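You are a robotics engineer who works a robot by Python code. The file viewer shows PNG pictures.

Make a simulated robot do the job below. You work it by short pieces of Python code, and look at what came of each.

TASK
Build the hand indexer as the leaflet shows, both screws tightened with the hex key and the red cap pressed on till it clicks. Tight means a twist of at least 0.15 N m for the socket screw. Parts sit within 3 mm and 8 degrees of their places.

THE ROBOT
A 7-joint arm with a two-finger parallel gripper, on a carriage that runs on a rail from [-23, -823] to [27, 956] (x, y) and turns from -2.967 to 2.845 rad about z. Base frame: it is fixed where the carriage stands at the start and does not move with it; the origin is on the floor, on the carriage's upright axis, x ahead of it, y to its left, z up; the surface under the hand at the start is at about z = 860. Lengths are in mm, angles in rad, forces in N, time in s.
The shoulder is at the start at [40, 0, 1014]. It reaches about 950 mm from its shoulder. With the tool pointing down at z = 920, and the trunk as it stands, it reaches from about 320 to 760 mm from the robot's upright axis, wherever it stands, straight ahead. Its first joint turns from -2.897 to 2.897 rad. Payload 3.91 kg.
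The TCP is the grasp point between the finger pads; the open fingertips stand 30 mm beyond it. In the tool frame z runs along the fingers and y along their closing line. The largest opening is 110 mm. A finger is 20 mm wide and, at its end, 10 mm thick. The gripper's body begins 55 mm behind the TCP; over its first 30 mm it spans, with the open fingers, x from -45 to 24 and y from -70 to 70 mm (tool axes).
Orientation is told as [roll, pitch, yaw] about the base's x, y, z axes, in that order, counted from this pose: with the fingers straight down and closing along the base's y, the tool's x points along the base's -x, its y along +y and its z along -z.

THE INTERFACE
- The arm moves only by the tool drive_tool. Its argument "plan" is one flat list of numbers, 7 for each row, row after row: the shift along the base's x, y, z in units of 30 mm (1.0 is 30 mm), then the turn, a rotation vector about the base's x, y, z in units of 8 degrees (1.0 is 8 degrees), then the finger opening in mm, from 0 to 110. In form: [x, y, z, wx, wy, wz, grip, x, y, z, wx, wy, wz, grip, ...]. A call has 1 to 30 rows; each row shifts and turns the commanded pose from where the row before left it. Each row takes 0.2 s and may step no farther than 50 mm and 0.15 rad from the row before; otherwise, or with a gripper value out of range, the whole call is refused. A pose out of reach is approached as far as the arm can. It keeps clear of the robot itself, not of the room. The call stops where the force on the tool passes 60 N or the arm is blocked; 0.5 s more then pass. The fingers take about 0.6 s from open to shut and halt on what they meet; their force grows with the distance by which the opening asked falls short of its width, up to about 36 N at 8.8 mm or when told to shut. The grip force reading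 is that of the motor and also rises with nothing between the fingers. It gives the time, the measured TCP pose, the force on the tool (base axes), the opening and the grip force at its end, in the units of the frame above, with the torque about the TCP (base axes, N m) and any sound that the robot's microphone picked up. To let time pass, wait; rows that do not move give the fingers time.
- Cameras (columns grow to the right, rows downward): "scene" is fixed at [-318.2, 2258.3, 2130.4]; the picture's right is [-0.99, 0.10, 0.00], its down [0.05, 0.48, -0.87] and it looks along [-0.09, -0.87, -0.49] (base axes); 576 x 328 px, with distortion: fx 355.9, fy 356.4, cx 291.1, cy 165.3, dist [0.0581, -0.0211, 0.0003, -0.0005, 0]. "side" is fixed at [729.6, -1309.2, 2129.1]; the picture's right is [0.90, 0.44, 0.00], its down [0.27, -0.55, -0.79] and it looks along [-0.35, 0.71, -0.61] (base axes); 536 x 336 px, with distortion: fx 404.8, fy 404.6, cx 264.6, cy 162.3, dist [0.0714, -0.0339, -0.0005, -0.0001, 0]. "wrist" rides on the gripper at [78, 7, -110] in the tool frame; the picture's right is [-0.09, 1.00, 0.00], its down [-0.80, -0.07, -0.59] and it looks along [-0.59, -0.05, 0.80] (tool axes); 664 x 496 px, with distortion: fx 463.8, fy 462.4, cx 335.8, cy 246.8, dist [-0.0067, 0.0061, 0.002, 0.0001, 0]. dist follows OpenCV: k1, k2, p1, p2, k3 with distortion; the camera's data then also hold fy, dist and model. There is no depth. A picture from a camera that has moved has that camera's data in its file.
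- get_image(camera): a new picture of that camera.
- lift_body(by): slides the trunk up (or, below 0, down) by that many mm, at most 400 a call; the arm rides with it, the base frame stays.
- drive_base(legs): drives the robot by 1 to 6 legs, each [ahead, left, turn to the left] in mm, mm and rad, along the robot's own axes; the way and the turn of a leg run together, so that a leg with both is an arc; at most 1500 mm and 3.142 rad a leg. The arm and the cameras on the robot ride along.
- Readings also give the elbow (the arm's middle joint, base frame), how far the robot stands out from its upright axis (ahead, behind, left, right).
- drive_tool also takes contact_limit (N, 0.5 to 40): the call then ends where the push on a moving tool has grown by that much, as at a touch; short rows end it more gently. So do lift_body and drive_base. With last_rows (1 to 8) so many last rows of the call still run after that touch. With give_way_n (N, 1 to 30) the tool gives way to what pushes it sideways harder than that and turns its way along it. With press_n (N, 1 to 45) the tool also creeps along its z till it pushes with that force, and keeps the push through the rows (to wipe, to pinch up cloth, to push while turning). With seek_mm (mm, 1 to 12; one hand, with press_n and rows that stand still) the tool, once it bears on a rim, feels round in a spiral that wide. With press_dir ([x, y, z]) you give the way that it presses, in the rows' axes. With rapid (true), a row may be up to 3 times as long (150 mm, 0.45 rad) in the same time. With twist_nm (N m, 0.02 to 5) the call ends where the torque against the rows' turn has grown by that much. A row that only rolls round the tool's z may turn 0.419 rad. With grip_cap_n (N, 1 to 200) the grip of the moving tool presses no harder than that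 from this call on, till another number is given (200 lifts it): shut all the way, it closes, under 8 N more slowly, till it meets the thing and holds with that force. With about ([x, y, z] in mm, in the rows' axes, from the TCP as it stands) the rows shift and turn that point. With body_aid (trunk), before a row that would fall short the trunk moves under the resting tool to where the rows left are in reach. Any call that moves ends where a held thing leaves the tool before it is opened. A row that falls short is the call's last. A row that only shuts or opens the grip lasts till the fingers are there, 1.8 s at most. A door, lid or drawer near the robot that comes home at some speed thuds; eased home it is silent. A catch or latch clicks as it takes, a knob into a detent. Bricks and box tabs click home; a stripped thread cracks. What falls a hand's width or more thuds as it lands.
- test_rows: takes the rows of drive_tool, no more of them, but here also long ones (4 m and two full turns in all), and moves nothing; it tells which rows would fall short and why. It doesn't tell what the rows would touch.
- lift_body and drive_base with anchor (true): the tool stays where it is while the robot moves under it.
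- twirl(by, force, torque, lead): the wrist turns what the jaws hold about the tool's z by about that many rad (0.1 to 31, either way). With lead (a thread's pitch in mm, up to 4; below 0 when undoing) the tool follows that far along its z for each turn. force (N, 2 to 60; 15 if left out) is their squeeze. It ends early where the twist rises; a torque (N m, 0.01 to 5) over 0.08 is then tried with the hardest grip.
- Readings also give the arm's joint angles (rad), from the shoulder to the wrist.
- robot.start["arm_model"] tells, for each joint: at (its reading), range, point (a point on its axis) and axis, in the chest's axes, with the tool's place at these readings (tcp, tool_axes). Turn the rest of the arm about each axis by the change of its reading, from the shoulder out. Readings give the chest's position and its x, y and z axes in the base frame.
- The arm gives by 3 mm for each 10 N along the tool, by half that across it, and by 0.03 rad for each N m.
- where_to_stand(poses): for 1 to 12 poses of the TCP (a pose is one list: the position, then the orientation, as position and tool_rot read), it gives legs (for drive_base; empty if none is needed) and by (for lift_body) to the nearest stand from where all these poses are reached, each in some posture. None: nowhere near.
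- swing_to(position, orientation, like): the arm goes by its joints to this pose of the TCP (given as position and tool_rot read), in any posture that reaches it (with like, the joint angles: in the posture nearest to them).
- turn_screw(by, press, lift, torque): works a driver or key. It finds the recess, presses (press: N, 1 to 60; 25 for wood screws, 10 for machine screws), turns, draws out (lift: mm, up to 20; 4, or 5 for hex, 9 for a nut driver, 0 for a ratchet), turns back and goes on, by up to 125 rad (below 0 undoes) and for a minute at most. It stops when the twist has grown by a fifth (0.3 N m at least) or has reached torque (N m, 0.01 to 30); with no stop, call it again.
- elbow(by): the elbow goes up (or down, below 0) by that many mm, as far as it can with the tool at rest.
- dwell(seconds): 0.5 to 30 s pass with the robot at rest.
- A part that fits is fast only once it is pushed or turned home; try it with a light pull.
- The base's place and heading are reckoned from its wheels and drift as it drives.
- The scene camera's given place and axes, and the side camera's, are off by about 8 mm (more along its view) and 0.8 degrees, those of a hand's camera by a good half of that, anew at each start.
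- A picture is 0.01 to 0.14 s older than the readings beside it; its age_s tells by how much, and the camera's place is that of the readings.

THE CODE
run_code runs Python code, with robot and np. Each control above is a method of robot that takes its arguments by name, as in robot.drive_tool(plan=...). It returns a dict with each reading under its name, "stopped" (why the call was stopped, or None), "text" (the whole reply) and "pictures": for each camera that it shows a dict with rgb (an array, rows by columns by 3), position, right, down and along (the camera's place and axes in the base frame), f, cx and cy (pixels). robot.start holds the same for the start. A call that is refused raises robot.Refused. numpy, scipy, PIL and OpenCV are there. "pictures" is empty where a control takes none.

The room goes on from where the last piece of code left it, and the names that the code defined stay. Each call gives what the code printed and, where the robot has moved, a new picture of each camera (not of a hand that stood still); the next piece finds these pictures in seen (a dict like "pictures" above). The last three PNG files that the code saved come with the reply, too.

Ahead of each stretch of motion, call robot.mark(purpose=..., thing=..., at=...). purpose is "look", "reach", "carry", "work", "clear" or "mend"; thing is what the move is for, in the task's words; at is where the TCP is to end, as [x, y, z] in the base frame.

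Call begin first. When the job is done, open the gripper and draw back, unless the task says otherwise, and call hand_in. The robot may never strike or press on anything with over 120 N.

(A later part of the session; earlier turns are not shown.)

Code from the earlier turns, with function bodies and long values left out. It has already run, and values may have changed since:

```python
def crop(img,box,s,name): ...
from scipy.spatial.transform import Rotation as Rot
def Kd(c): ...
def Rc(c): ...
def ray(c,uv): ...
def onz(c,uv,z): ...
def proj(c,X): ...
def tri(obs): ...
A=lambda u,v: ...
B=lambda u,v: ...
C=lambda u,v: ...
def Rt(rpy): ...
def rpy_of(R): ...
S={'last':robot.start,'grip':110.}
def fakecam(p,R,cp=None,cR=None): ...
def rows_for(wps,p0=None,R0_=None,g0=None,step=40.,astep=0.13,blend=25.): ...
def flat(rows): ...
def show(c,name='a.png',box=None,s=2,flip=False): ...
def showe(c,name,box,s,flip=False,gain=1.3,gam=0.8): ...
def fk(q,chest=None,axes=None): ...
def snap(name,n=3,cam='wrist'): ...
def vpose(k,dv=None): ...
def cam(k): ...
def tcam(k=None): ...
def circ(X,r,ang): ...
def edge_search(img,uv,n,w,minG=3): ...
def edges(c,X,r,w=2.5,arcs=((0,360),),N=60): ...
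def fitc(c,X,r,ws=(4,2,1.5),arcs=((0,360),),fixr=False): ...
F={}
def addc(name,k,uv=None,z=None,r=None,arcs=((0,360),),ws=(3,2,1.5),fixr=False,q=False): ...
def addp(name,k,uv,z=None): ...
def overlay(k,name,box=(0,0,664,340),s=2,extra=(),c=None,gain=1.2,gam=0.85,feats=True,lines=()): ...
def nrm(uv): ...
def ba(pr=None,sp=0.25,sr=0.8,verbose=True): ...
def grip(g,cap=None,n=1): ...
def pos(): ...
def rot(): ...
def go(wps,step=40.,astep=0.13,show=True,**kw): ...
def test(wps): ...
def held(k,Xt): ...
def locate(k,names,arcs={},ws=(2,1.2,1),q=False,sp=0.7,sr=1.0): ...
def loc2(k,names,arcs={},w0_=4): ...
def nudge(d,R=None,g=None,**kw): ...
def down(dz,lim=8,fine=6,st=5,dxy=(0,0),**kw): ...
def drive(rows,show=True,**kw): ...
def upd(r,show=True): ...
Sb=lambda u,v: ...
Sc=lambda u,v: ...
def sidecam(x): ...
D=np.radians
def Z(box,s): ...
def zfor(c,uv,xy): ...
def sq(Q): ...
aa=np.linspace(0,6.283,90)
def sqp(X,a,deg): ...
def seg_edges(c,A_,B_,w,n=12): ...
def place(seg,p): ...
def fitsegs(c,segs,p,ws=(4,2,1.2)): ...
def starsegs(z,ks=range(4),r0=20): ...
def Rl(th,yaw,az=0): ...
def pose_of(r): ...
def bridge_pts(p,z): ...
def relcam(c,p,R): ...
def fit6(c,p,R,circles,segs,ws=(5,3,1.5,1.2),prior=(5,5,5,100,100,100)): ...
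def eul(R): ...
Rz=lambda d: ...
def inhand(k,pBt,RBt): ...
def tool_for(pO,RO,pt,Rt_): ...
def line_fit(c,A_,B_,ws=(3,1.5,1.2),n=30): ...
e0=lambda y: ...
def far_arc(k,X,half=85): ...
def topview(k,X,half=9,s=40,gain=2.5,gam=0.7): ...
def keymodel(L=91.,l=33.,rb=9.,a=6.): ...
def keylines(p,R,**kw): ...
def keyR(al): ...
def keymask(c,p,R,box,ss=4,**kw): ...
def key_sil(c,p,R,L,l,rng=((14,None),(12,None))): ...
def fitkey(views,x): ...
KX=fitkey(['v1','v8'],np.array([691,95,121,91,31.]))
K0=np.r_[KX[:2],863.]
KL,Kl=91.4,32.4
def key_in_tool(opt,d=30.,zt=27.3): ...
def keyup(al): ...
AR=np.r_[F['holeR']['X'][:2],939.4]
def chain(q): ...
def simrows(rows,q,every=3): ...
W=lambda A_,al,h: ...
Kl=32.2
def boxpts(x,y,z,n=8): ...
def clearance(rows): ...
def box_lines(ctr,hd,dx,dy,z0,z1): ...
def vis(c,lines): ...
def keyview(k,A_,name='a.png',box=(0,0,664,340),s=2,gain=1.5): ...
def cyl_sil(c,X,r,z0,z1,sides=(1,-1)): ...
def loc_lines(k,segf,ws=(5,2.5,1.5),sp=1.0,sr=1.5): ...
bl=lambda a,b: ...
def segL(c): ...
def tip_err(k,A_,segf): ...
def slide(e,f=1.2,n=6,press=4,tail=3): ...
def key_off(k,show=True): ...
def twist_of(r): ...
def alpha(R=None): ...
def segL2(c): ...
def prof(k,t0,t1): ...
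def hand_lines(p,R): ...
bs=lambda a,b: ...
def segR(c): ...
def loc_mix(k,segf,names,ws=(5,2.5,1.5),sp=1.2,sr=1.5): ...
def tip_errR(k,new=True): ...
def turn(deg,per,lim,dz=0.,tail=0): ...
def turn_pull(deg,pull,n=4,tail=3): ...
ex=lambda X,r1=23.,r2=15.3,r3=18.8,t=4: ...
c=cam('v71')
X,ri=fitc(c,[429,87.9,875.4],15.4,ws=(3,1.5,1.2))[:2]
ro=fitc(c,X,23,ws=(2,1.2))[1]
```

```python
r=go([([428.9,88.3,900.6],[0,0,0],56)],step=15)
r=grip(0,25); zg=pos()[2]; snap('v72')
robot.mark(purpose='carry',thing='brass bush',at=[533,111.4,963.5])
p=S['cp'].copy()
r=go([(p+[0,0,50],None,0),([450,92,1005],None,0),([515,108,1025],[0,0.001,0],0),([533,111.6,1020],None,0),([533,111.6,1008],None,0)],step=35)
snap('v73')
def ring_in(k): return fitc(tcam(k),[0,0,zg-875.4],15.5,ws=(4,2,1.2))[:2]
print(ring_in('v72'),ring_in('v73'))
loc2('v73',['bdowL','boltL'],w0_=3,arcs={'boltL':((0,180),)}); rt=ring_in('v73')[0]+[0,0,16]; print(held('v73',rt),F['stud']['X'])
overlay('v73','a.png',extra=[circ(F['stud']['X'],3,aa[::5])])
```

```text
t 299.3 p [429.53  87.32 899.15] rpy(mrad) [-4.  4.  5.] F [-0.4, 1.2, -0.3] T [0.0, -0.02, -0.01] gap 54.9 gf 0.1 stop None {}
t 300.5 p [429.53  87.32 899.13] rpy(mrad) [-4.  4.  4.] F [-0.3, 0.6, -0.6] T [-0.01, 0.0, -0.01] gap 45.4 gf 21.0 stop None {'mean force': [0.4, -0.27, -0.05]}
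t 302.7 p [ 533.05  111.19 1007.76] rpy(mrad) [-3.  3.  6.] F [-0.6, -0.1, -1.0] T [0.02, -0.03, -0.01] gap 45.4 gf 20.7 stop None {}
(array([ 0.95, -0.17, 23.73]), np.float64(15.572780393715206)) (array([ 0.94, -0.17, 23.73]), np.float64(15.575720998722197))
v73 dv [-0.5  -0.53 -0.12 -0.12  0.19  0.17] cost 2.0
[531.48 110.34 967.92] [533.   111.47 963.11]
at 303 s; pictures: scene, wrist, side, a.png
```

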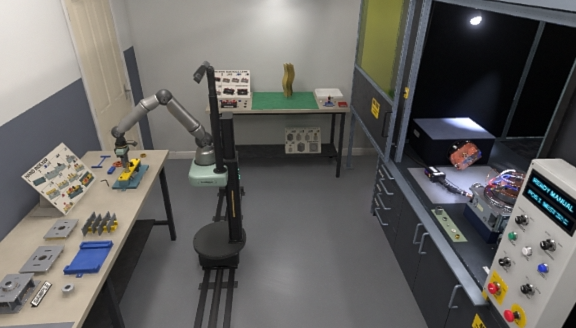

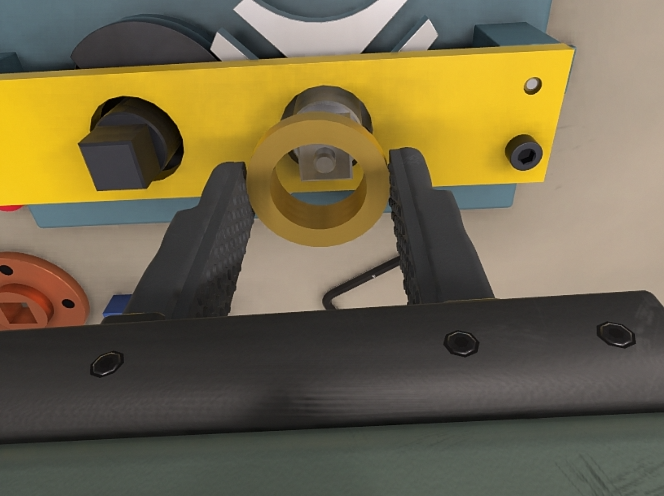

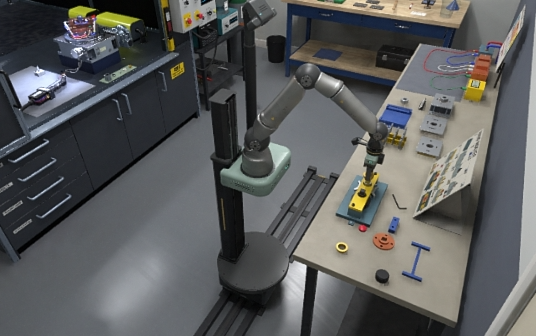

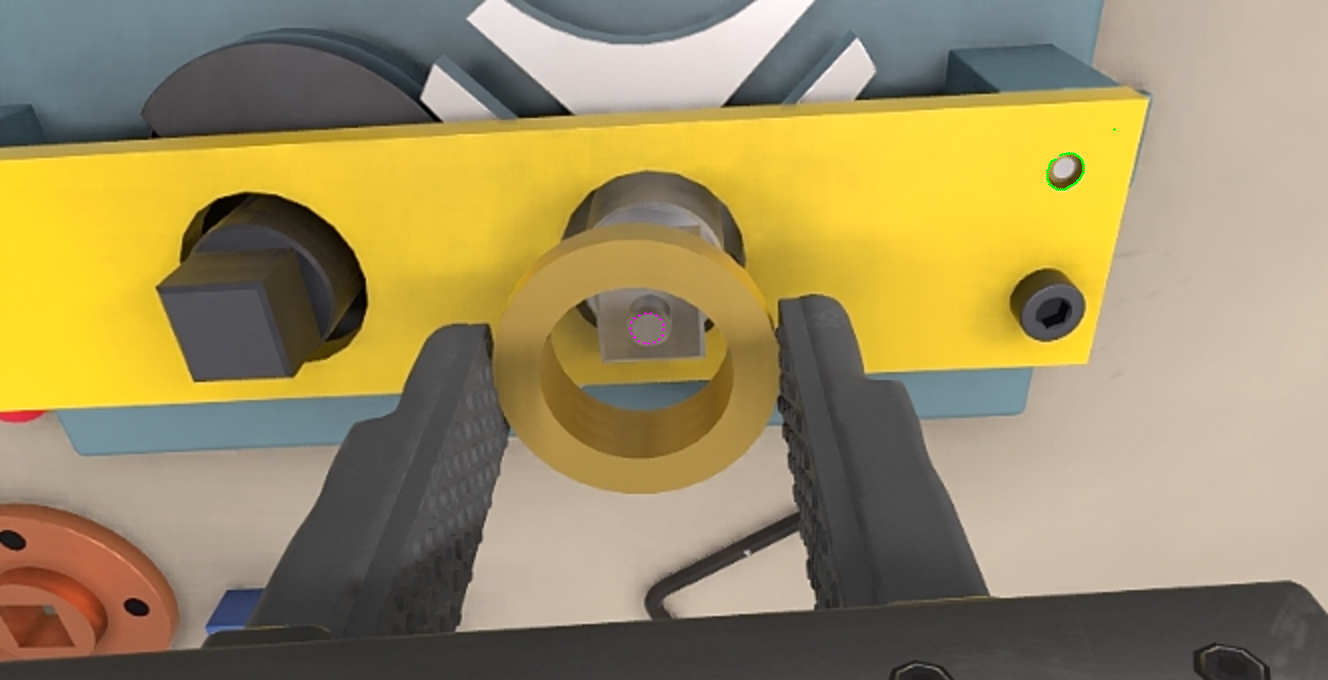

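```python
F['boltL']['obs'].pop('v73'); loc2('v73',['bdowL','stud','dotL'],w0_=2)
c=cam('v73'); print('holeL',fitc(c,[533.4,111.6,931.4],19.1,arcs=((110,250),),fixr=True,ws=(2,1.2))[:2],'holeR',fitc(c,[531.1,31.6,931.4],19.1,arcs=((30,260),),ws=(2,1.2))[:2])
print('drv',fitsegs(c,[[[-9.1,-9,956],[-9.1,9,956]],[[10,-9,955],[10,9,955]],[[-9,-10,955],[9,-10,955]],[[-9,9.1,956],[9,9.1,956]]],[531,31.4,-1.7],ws=(2,1.2,1)))
TL=np.array([533.2,111.5]); h=held('v73',rt); e=TL-h[:2]; print(h,e)
rows=[[e[0]/30,e[1]/30,-5/30,0.002/D(8),-0.002/D(8),0,0]]+[[0,0,-4/30,0,0,0,0]]*5
r=drive(rows,contact_limit=4)
snap('v74'); loc2('v74',['bdowL','stud'],w0_=3); h=held('v74',rt); e=TL-h[:2]; print(h,e,ring_in('v74'))
```

```text
v73 dv [-0.82 -0.72  0.07  0.41 -0.88 -0.6 ] cost 15.4
holeL (array([533.17, 111.38, 931.4 ]), 19.1) holeR (array([530.89,  31.49, 931.4 ]), np.float64(19.201172500243374))
drv (array([531.17,  31.94,  -1.74]), array([-0.01, -0.01,   nan,  0.  ]))
[531.2  110.17 968.1 ] [2.   1.33]
t 304.3 p [534.94 113.05 982.92] rpy(mrad) [-4.  4.  5.] F [-0.6, 0.7, -0.9] T [0.02, 0.03, -0.01] gap 45.4 gf 21.0 stop None {}
v74 dv [-0.21  0.31  0.61  0.34  0.11  0.13] cost 4.2
[533.65 113.03 943.8 ] [-0.45 -1.53] (array([ 0.96, -0.18, 23.73]), np.float64(15.577092031225703))
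at 304 s; pictures: scene, wrist, side
```

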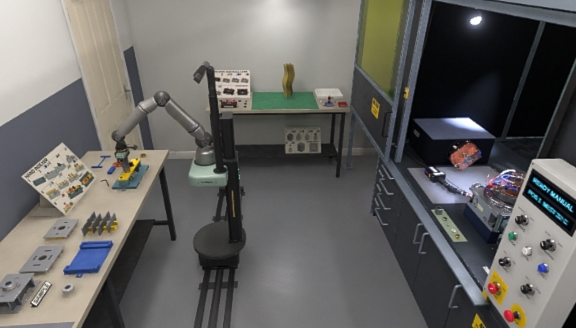

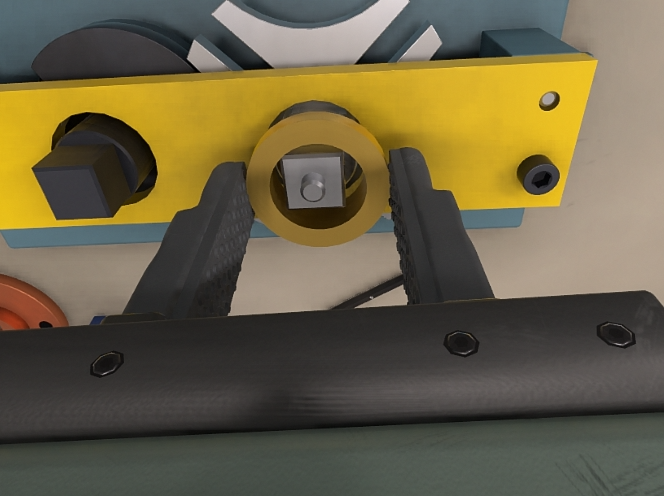

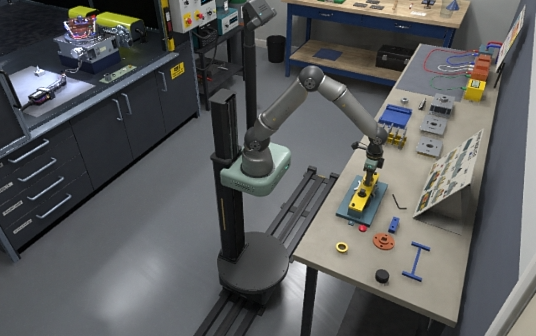

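```python
rows=[[-0.4/30,-1.5/30,-1.5/30,0,0,0,0]]+[[0,0,-1.4/30,0,0,0,0]]*16
r=drive(rows,contact_limit=5)
snap('v75'); loc2('v75',['bdowL','stud'],w0_=3); h=held('v75',rt); e=TL-h[:2]; print(h,e,ring_in('v75'))
```

```text
t 308.2 p [534.65 112.03 962.  ] rpy(mrad) [0. 1. 5.] F [1.4, 0.3, -0.8] T [0.04, 0.02, 0.0] gap 45.4 gf 21.3 stop stopped in row 17: the force on the tool changed by as much as was asked; the commanded pose now lies on the row's line, as far along as the tool got {}
v75 dv [-0.15 -0.18  0.21  0.27 -0.03 -0.18] cost 2.7
[533.51 111.69 922.47] [-0.31 -0.19] (array([ 0.03, -0.04, 23.73]), np.float64(15.432390961293278))
at 308 s; pictures: scene, wrist, side
```

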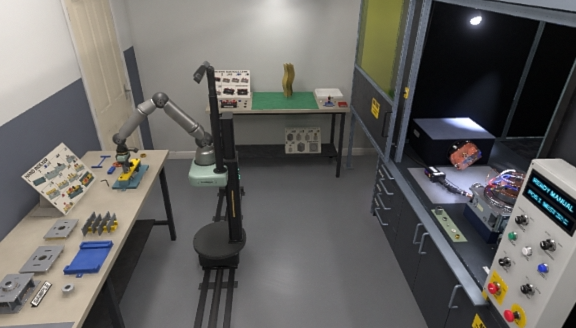

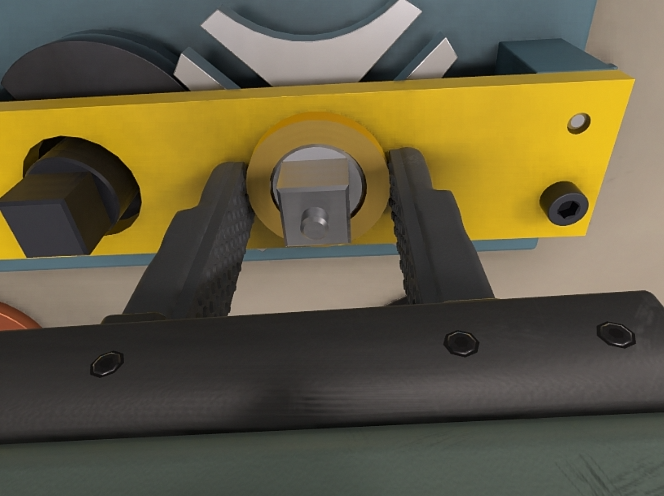

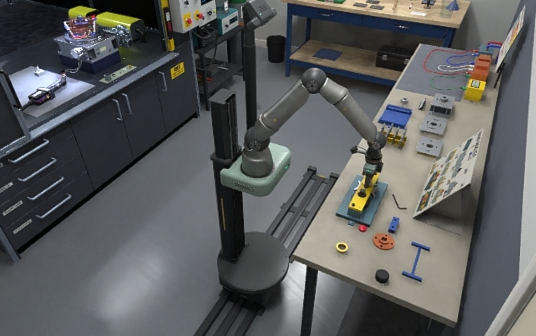

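```python
robot.mark(purpose='clear',thing='brass bush',at=[534,111,1005])
grip(58)
robot.mark(purpose='reach',thing='brass bush',at=[534.4,-237.4,900.5])
r=go([(S['cp']+[0,0,38],None,58),([534,80,1015],None,58),([534.4,-200,990],[0.002,-0.001,0],60),([534.4,-237.4,955],None,60),([534.4,-237.4,922],None,60)],step=38)
snap('v76'); c=cam('v76'); X=fitc(c,[534.4,-237.4,875.4],15.5,ws=(6,3,1.5,1.2))[:2]; print(X)
```

```text
t 308.7 p [534.63 112.03 962.  ] rpy(mrad) [1. 1. 6.] F [0.4, 0.1, -1.0] T [0.01, 0.01, -0.02] gap 58.5 gf 0.1 stop None {'mean force': [-0.05, -0.33, 0.35]}
t 312.2 p [ 534.11 -237.79  921.72] rpy(mrad) [1. 1. 6.] F [-0.2, 0.1, 0.2] T [0.03, -0.02, 0.05] gap 58.5 gf 0.1 stop None {}
(array([ 534.84, -237.03,  875.4 ]), np.float64(15.564096532191819))
at 312 s; pictures: scene, wrist, side
```

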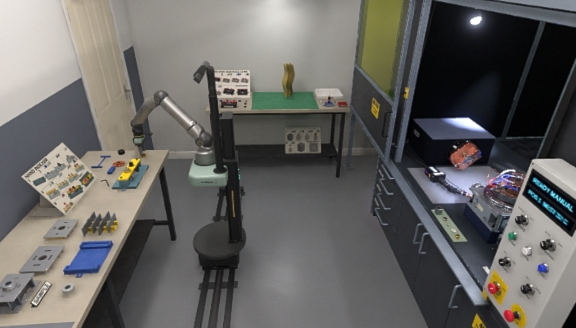

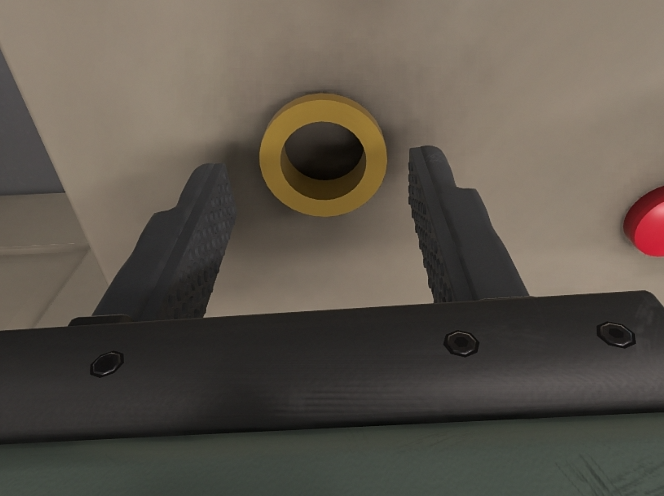

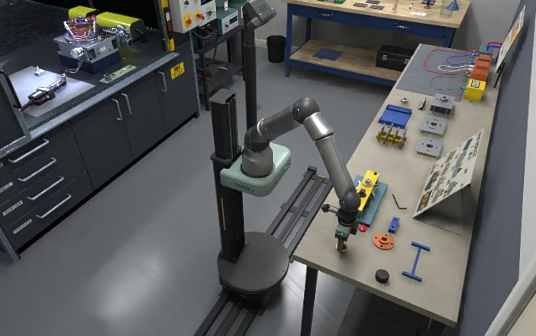

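```python
r=go([([534.9,-237.0,900.6],None,55)],step=15)
r=grip(0,25); zg=pos()[2]; snap('v77'); rt=ring_in('v77')[0]+[0,0,16]; print(rt)
TR=np.array([531.05,31.6])
robot.mark(purpose='carry',thing='brass bush',at=[531,31.6,963])
p=S['cp'].copy(); tx,ty=TR[0]+rt[0],TR[1]-rt[1]
r=go([(p+[0,0,50],None,0),([534,-170,1010],None,0),([tx,10,1020],None,0),([tx,ty,1016],None,0),([tx,ty,1001],None,0)],step=35)
snap('v78'); loc2('v78',['stud','dotF','dotR'],w0_=3.5); h=held('v78',rt); e=TR-h[:2]; print(h,e,ring_in('v78'))
overlay('v78','a.png',extra=[circ(AR,6.5,aa[::3])],lines=[sqp([*TR,956],18.2,-1.7)])
```

```text
t 313.2 p [ 534.84 -237.21  900.43] rpy(mrad) [0. 2. 6.] F [-0.4, 0.2, -0.1] T [-0.01, 0.0, 0.03] gap 55.3 gf 0.1 stop None {}
t 314.0 p [ 534.84 -237.21  900.41] rpy(mrad) [0. 2. 6.] F [0.7, -0.3, -0.3] T [0.01, -0.02, 0.0] gap 45.1 gf 25.5 stop None {'mean force': [0.1, 0.0, 0.09]}
[ 0.69 -0.11 41.01]
t 317.3 p [ 533.02   30.29 1001.85] rpy(mrad) [0. 0. 5.] F [0.3, 0.4, -0.4] T [0.0, 0.01, 0.01] gap 45.1 gf 22.0 stop None {}
v78 dv [-0.03 -0.19 -0.61  0.27 -0.    0.72] cost 5.4
[532.29  30.01 960.23] [-1.24  1.59] (array([ 0.69, -0.19, 25.01]), np.float64(15.585393188382216))
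at 317 s; pictures: scene, wrist, side, a.png
```

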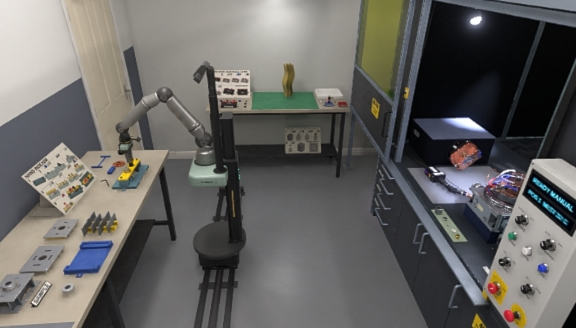

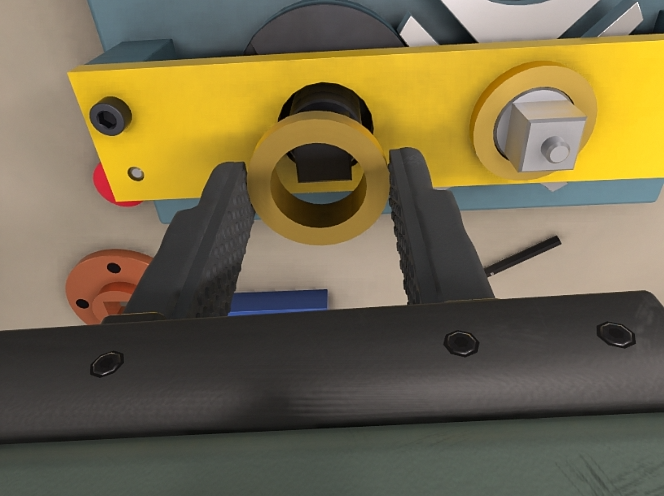

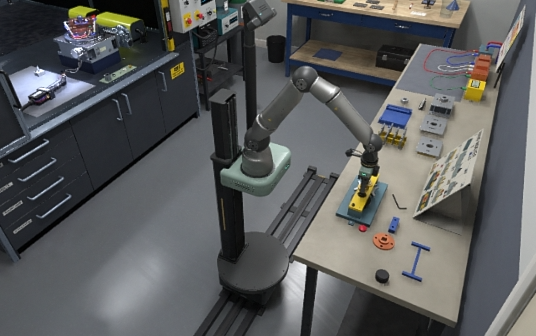

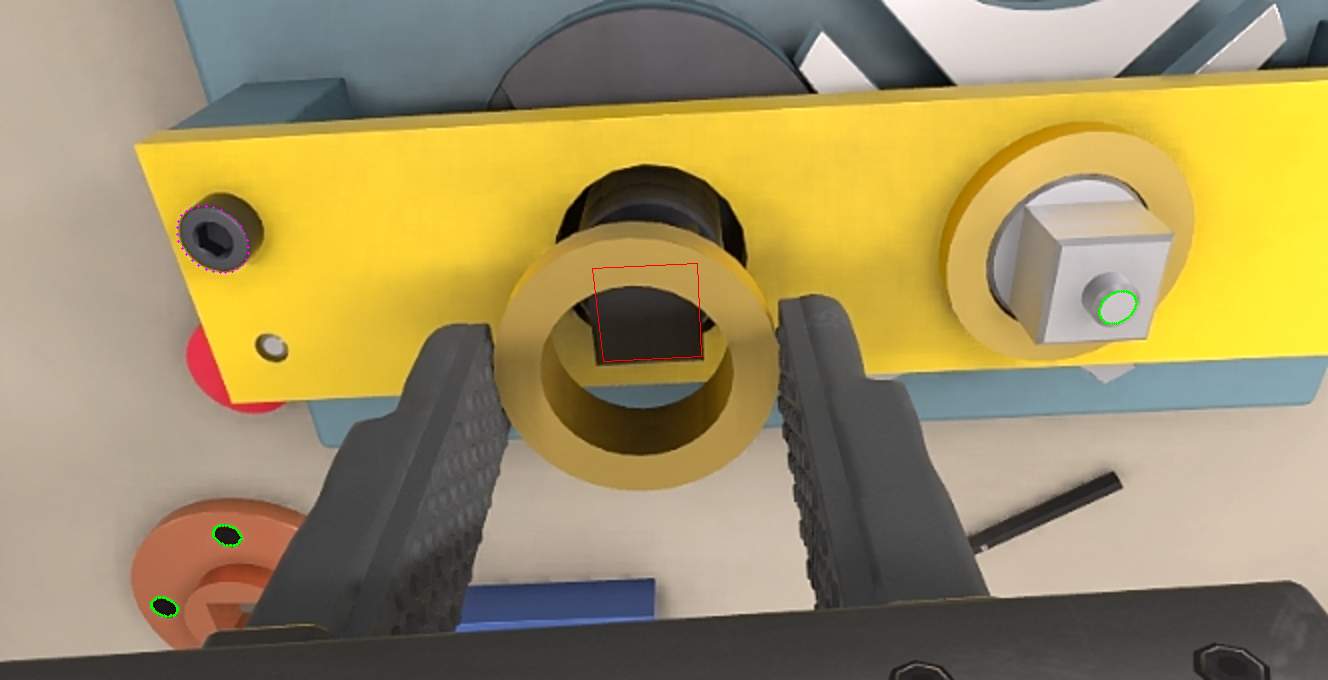

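```python
addc('bdowR','v78',C(272,348),931.4,3.45,ws=(1.5,1.2,1))
rows=[[-0.6/30,0.6/30,-2/30,0,0,0,0]]+[[0,0,-1.5/30,0,0,0,0]]*3+[[0,0,-4/30,0,0,0,0]]*3
r=drive(rows,contact_limit=4)
snap('v79'); loc2('v79',['bdowR','stud','dotF'],w0_=3); h=held('v79',rt); e=TR-h[:2]; print(h,e)
if not r['stopped']:
    n=int(np.ceil((h[2]-920.5)/1.4))
    r=drive([[e[0]*0.9/30,e[1]*0.9/30,-1/30,0,0,0,0]]+[[0,0,-1.4/30,0,0,0,0]]*n,contact_limit=5)
    snap('v80'); loc2('v80',['bdowR','stud'],w0_=3); h=held('v80',rt); e=TR-h[:2]; print(h,e)
```

```text
bdowR v78 [543.51 -50.85 931.4 ] 3.43 60 0.1
t 319.0 p [531.8   31.33 983.77] rpy(mrad) [-1.  2.  6.] F [0.1, 0.5, 0.5] T [-0.01, 0.03, 0.01] gap 45.1 gf 21.2 stop None {}
v79 dv [ 0.32  0.07 -0.34  0.44  0.1   0.21] cost 3.5
[531.36  31.27 942.42] [-0.31  0.33]
t 321.8 p [531.5   32.23 971.2 ] rpy(mrad) [-0.  2.  6.] F [-0.3, 0.2, -0.2] T [0.01, 0.0, 0.0] gap 45.1 gf 22.3 stop stopped in row 11: the force on the tool changed by as much as was asked; the commanded pose now lies on the row's line, as far along as the tool got {}
v80 dv [ 0.09 -0.24  0.16 -0.05 -0.02 -0.01] cost 1.8
[530.81  31.86 930.35] [ 0.24 -0.26]
at 322 s; pictures: scene, wrist, side
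```

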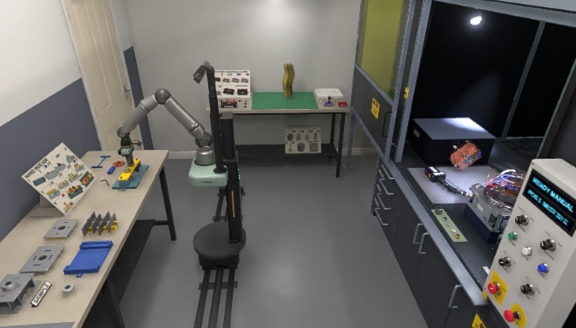

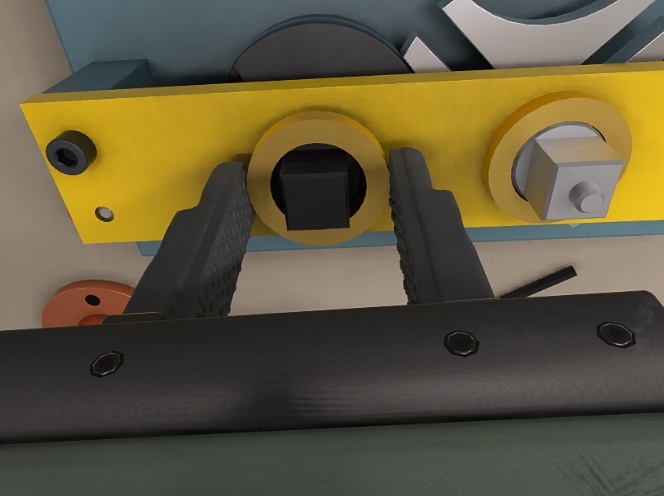

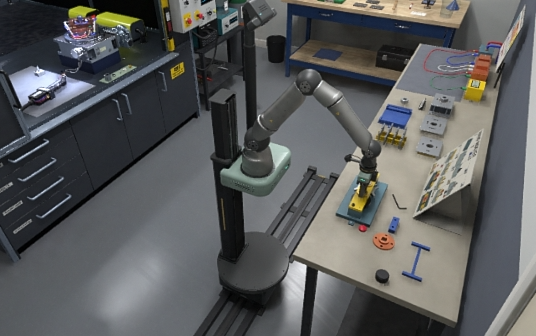

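```python
r=drive([[0.2/30,-0.5/30,0,0,0,0,0]]+[[0,0,-1.1/30,0,0,0,0]]*9,contact_limit=9)
snap('v81'); loc2('v81',['bdowR','stud'],w0_=3); h=held('v81',rt); e=TR-h[:2]; print(h,e,fitc(tcam('v81'),[0.7,-0.1,25],23,arcs=((-70,70),(110,160),(200,250)),ws=(2,1.2))[:2])
```

```text
t 324.1 p [532.85  31.76 968.8 ] rpy(mrad) [ 0. -3.  6.] F [3.0, 0.4, 0.8] T [0.01, -0.1, -0.02] gap 45.1 gf 21.5 stop stopped in row 9: the force on the tool changed by as much as was asked; the commanded pose now lies on the row's line, as far along as the tool got {}
v81 dv [-0.06 -0.3  -0.47 -0.19 -0.07  0.37] cost 3.1
[532.21  31.35 927.32] [-1.16  0.25] (array([ 1.19, -0.14, 25.  ]), np.float64(22.84339522488271))
at 324 s; pictures: scene, wrist, side
```

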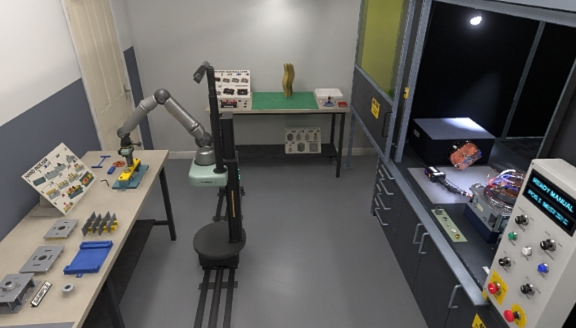

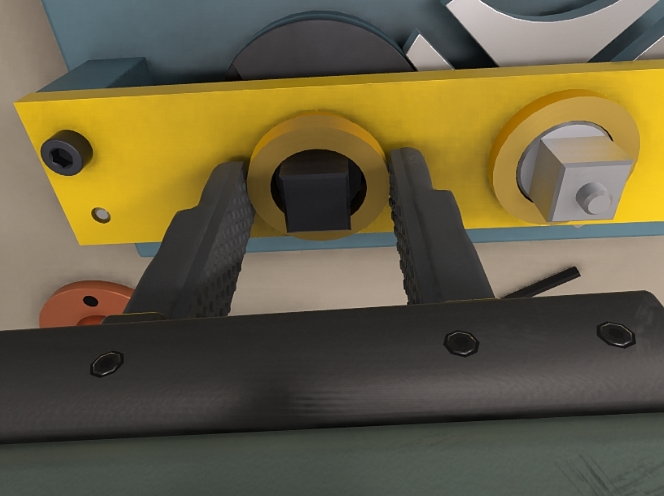

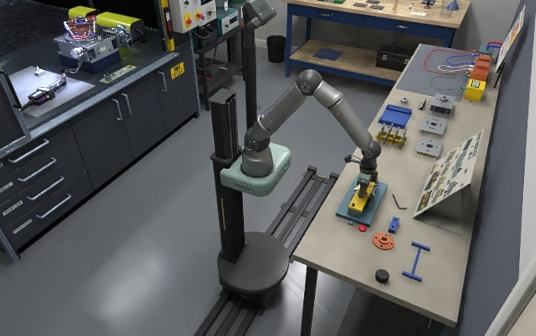

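```python
snap('v81',8); 
RC=[([0,0,0],23,((110,250),(35,70),(290,325))),([0,0,0],15.5,((100,260),(50,80),(280,310))),([0,0,-7],23,((135,225),))]
def ringfit(k,tilt0=0):
    p_,R_=vpose(k); a,b,res=fit6(cam(k),p_+R_@(rt-[0,0,16]),Rot.from_euler('y',tilt0,degrees=True).as_matrix(),RC,[],ws=(4,3,1.5,1.2),prior=(3,3,0.7,20,200,1)); print(k,a,eul(b),'bottom',a+b@[0,0,-16],res); return a,b
ringfit('v79');ringfit('v80'); a,b=ringfit('v81',6)
overlay('v81','a.png',(230,95,410,255),6,gain=1.8,extra=[circ([0,0,z],r_,aa)@b.T+a for z,r_ in ((0,23),(0,15.5),(-7,23))])
```

```text
v79 [531.15  31.23 958.86] [ 0.04 -0.13 -0.  ] bottom [531.19  31.25 942.86] [(49, -0.0, 0.12), (54, 0.01, 0.04), (22, 0.04, 0.06)]
v80 [530.64  31.81 946.72] [-0.02  0.08 -0.  ] bottom [530.62  31.8  930.72] [(50, 0.0, 0.06), (54, 0.0, 0.04), (22, 0.01, 0.05)]
v81 [532.62  31.31 943.82] [-0.03  8.54 -0.  ] bottom [530.24  31.3  928.  ] [(50, -0.0, 0.09), (54, 0.01, 0.04), (22, 0.02, 0.09)]
at 324 s; pictures: a.png
```

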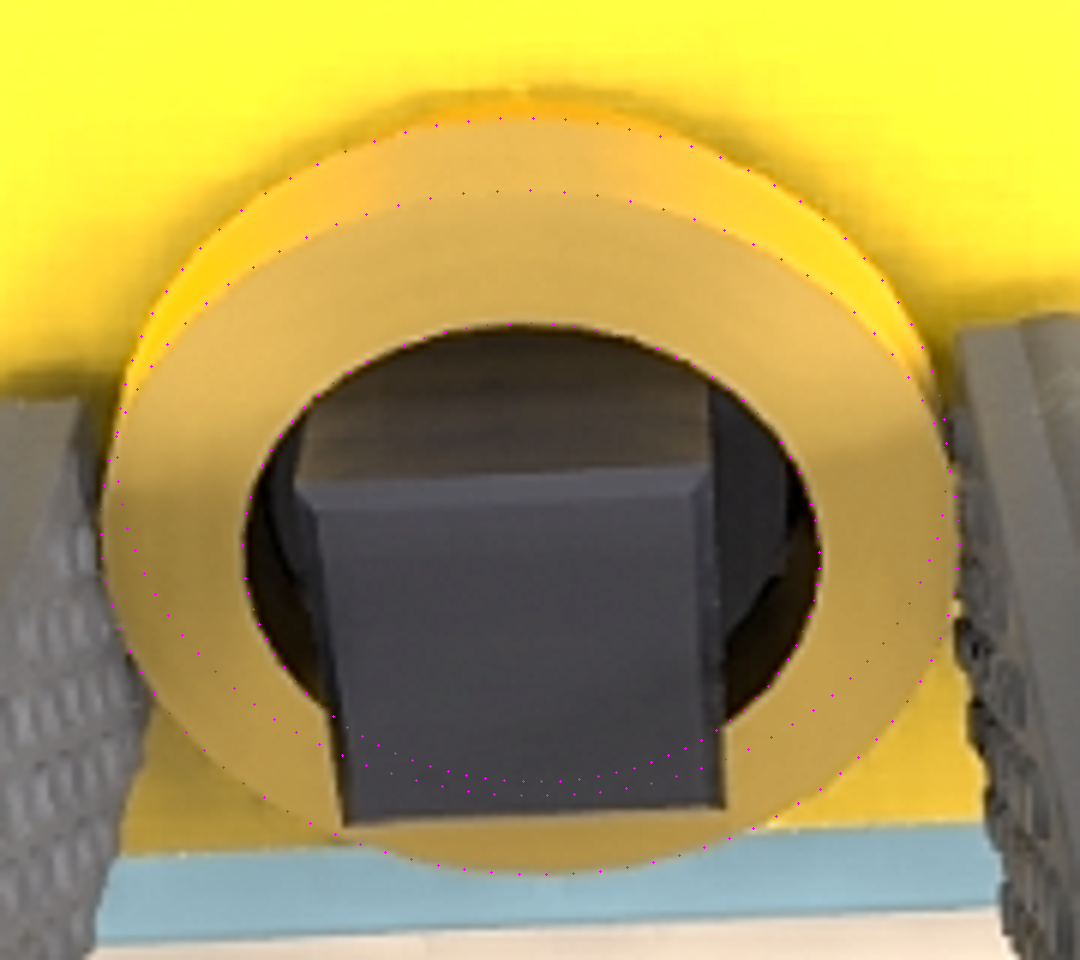

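```python
p_,R_=vpose('v81'); rpt=R_.T@(a-p_); rRt=R_.T@b
pT,RT=tool_for([531.25,31.5,947.6],np.eye(3),rpt,rRt); print(S['cp'],pT,rpy_of(RT))
robot.mark(purpose='mend',thing='brass bush',at=list(pT-[0,0,9]))
RT=Rt(rpy_of(RT)*[0,1,0]+[0.002,-0.002,0])
r=go([(pT+[-0.7,0.6,0],RT,0)],step=1.5,astep=0.03)
snap('v82',5); loc2('v82',['bdowR','stud'],w0_=4); rt=rpt+[0,0,16]; a,b=ringfit('v82')
```

```text
[531.07  32.1  968.8 ] [527.77  31.64 971.86] [-0.   -0.15  0.01]
t 325.8 p [526.99  31.9  970.64] rpy(mrad) [  -1. -148.    6.] F [-0.4, -0.7, -1.3] T [-0.03, 0.0, -0.03] gap 45.1 gf 21.8 stop None {}
v82 dv [ 0.32 -0.06  0.06  0.28  0.07 -0.33] cost 2.3
v82 [530.52  31.71 946.67] [-0.04  0.83 -0.  ] bottom [530.28  31.7  930.67] [(50, 0.0, 0.08), (54, -0.0, 0.04), (20, 0.02, 0.09)]
at 326 s; pictures: scene, wrist, side
```

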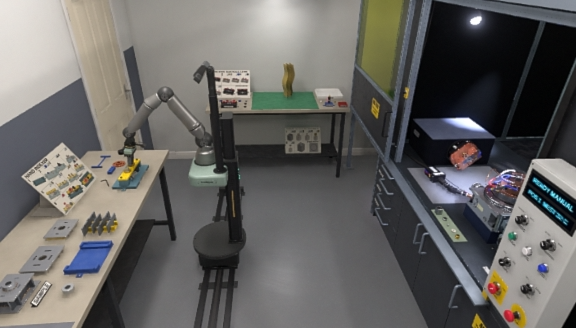

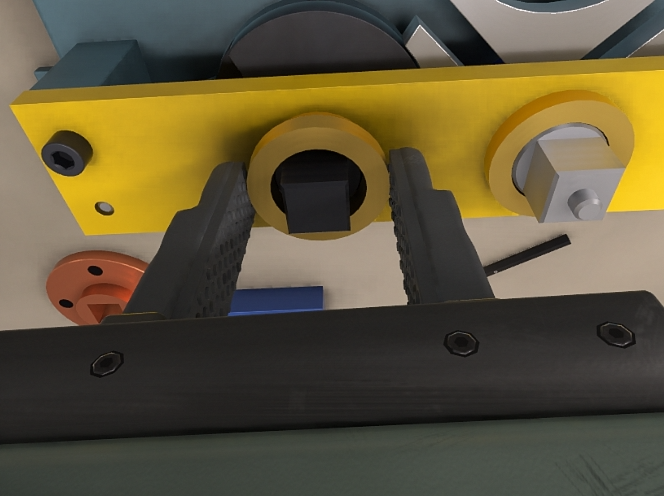

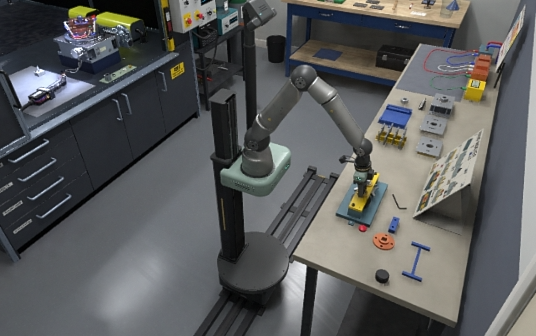

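```python
r=drive([[0.6/30,-0.1/30,0.2/30,0,-0.3/8,0,0],[0.6/30,-0.1/30,0,0,-0.3/8,0,0]])
snap('v83',4); loc2('v83',['bdowR','stud'],w0_=4); a,b=ringfit('v83'); bt=a+b@[0,0,-16]
if bt[0]>530.85:
    robot.mark(purpose='carry',thing='brass bush',at=list(pT-[0,0,9]))
    r=drive([[0,0,-1/30,0,0,0,0]]*11,contact_limit=4)
    snap('v84',4); loc2('v84',['bdowR','stud'],w0_=4); a,b=ringfit('v84')
```

```text
t 326.3 p [528.21  31.86 970.91] rpy(mrad) [  -4. -155.    8.] F [0.2, -0.3, -0.7] T [-0.02, -0.02, 0.03] gap 45.1 gf 22.1 stop None {}
v83 dv [-0.41  0.11 -0.12  0.69  0.23 -0.78] cost 3.7
v83 [531.2   31.79 946.77] [-0.17  0.46 -0.  ] bottom [531.07  31.75 930.77] [(51, 0.01, 0.09), (54, -0.0, 0.04), (20, 0.01, 0.11)]
t 329.1 p [528.2   31.05 963.1 ] rpy(mrad) [  -4. -159.    7.] F [-2.9, -0.1, 0.1] T [0.02, 0.09, 0.0] gap 45.1 gf 21.7 stop stopped in row 11: the force on the tool changed by as much as was asked; the commanded pose now lies on the row's line, as far along as the tool got {}
v84 dv [ 0.07  0.58  0.06 -0.44 -0.13  0.56] cost 3.3
v84 [531.82  31.42 939.11] [-0.19  0.12 -0.  ] bottom [531.79  31.37 923.11] [(50, -0.01, 0.11), (52, 0.01, 0.04), (22, 0.01, 0.04)]
at 329 s; pictures: scene, wrist, side
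```

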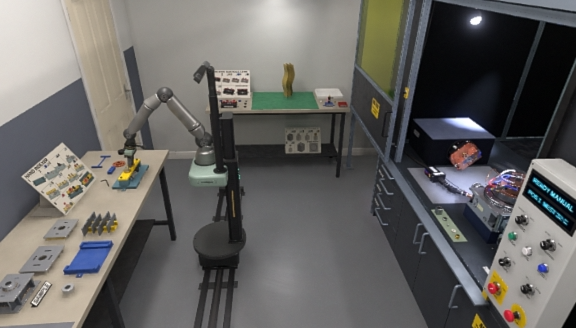

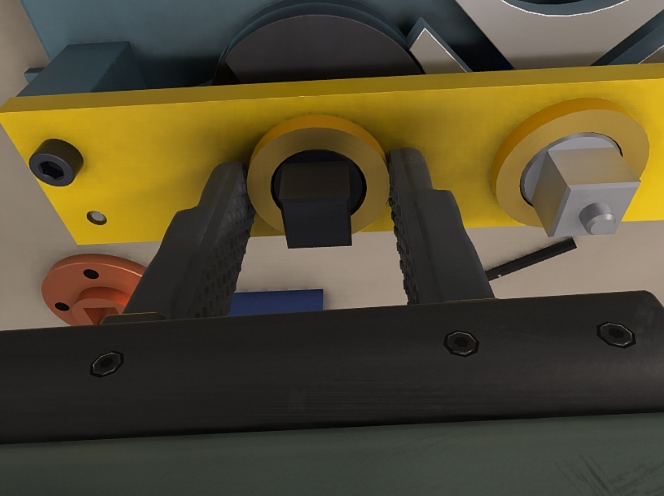

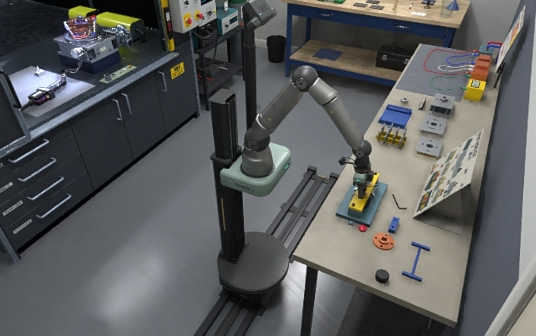

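```python
robot.mark(purpose='clear',thing='brass bush',at=[528,31,1005])
grip(58)
r=go([(S['cp']+[-2,0,42],Rt([0.002,-0.08,0]),60)],step=30)
snap('v85',5); loc2('v85',['bdowR','stud','dotF','dotR'],w0_=4); c=cam('v85')
RC2=[([0,0,0],23,((110,250),)),([0,0,0],15.5,((100,260),)),([0,0,-7],23,((135,225),))]
a,b,res=fit6(c,[531.2,31.5,938.4],np.eye(3),RC2,[],prior=(3,3,3,30,30,1)); print(a,eul(b),res)
overlay('v85','a.png',(230,30,630,200),4,gain=1.4,extra=[circ([531.2,31.5,z],23,aa) for z in (931.4,938.4)]+[circ([533.3,111.5,z],23,aa) for z in (931.4,938.4)])
KN=F['knob']['X'].copy(); print(KN,F['knob']['r'])
overlay('v3','b.png',(0,165,180,330),7,gain=3.5,extra=[circ([*KN[:2],859.4],24,aa),circ([*KN[:2],885.4],21.5,aa)])
overlay('v2','c.png',(70,110,220,245),8,gain=3.5)
```

```text
t 329.6 p [529.37  31.49 963.21] rpy(mrad) [  -4. -159.    7.] F [-0.3, -0.3, 0.5] T [-0.01, -0.03, 0.02] gap 58.7 gf 0.1 stop None {'mean force': [-1.17, -0.08, 0.17]}
t 330.8 p [ 526.7    31.06 1004.19] rpy(mrad) [ -4. -77.   7.] F [-0.3, 0.1, -0.2] T [0.02, 0.0, -0.01] gap 58.7 gf 0.1 stop None {}
v85 dv [ 0.46  0.23  0.5  -0.02 -0.77  0.46] cost 7.5
[531.64  31.43 937.98] [ 0.03 -0.15 -0.  ] [(35, -0.01, 0.05), (40, 0.01, 0.05), (22, -0.0, 0.07)]
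[ 705.91 -299.77  884.4 ] 23.22915834665573
at 331 s; pictures: scene, wrist, side, a.png, b.png, c.png
```

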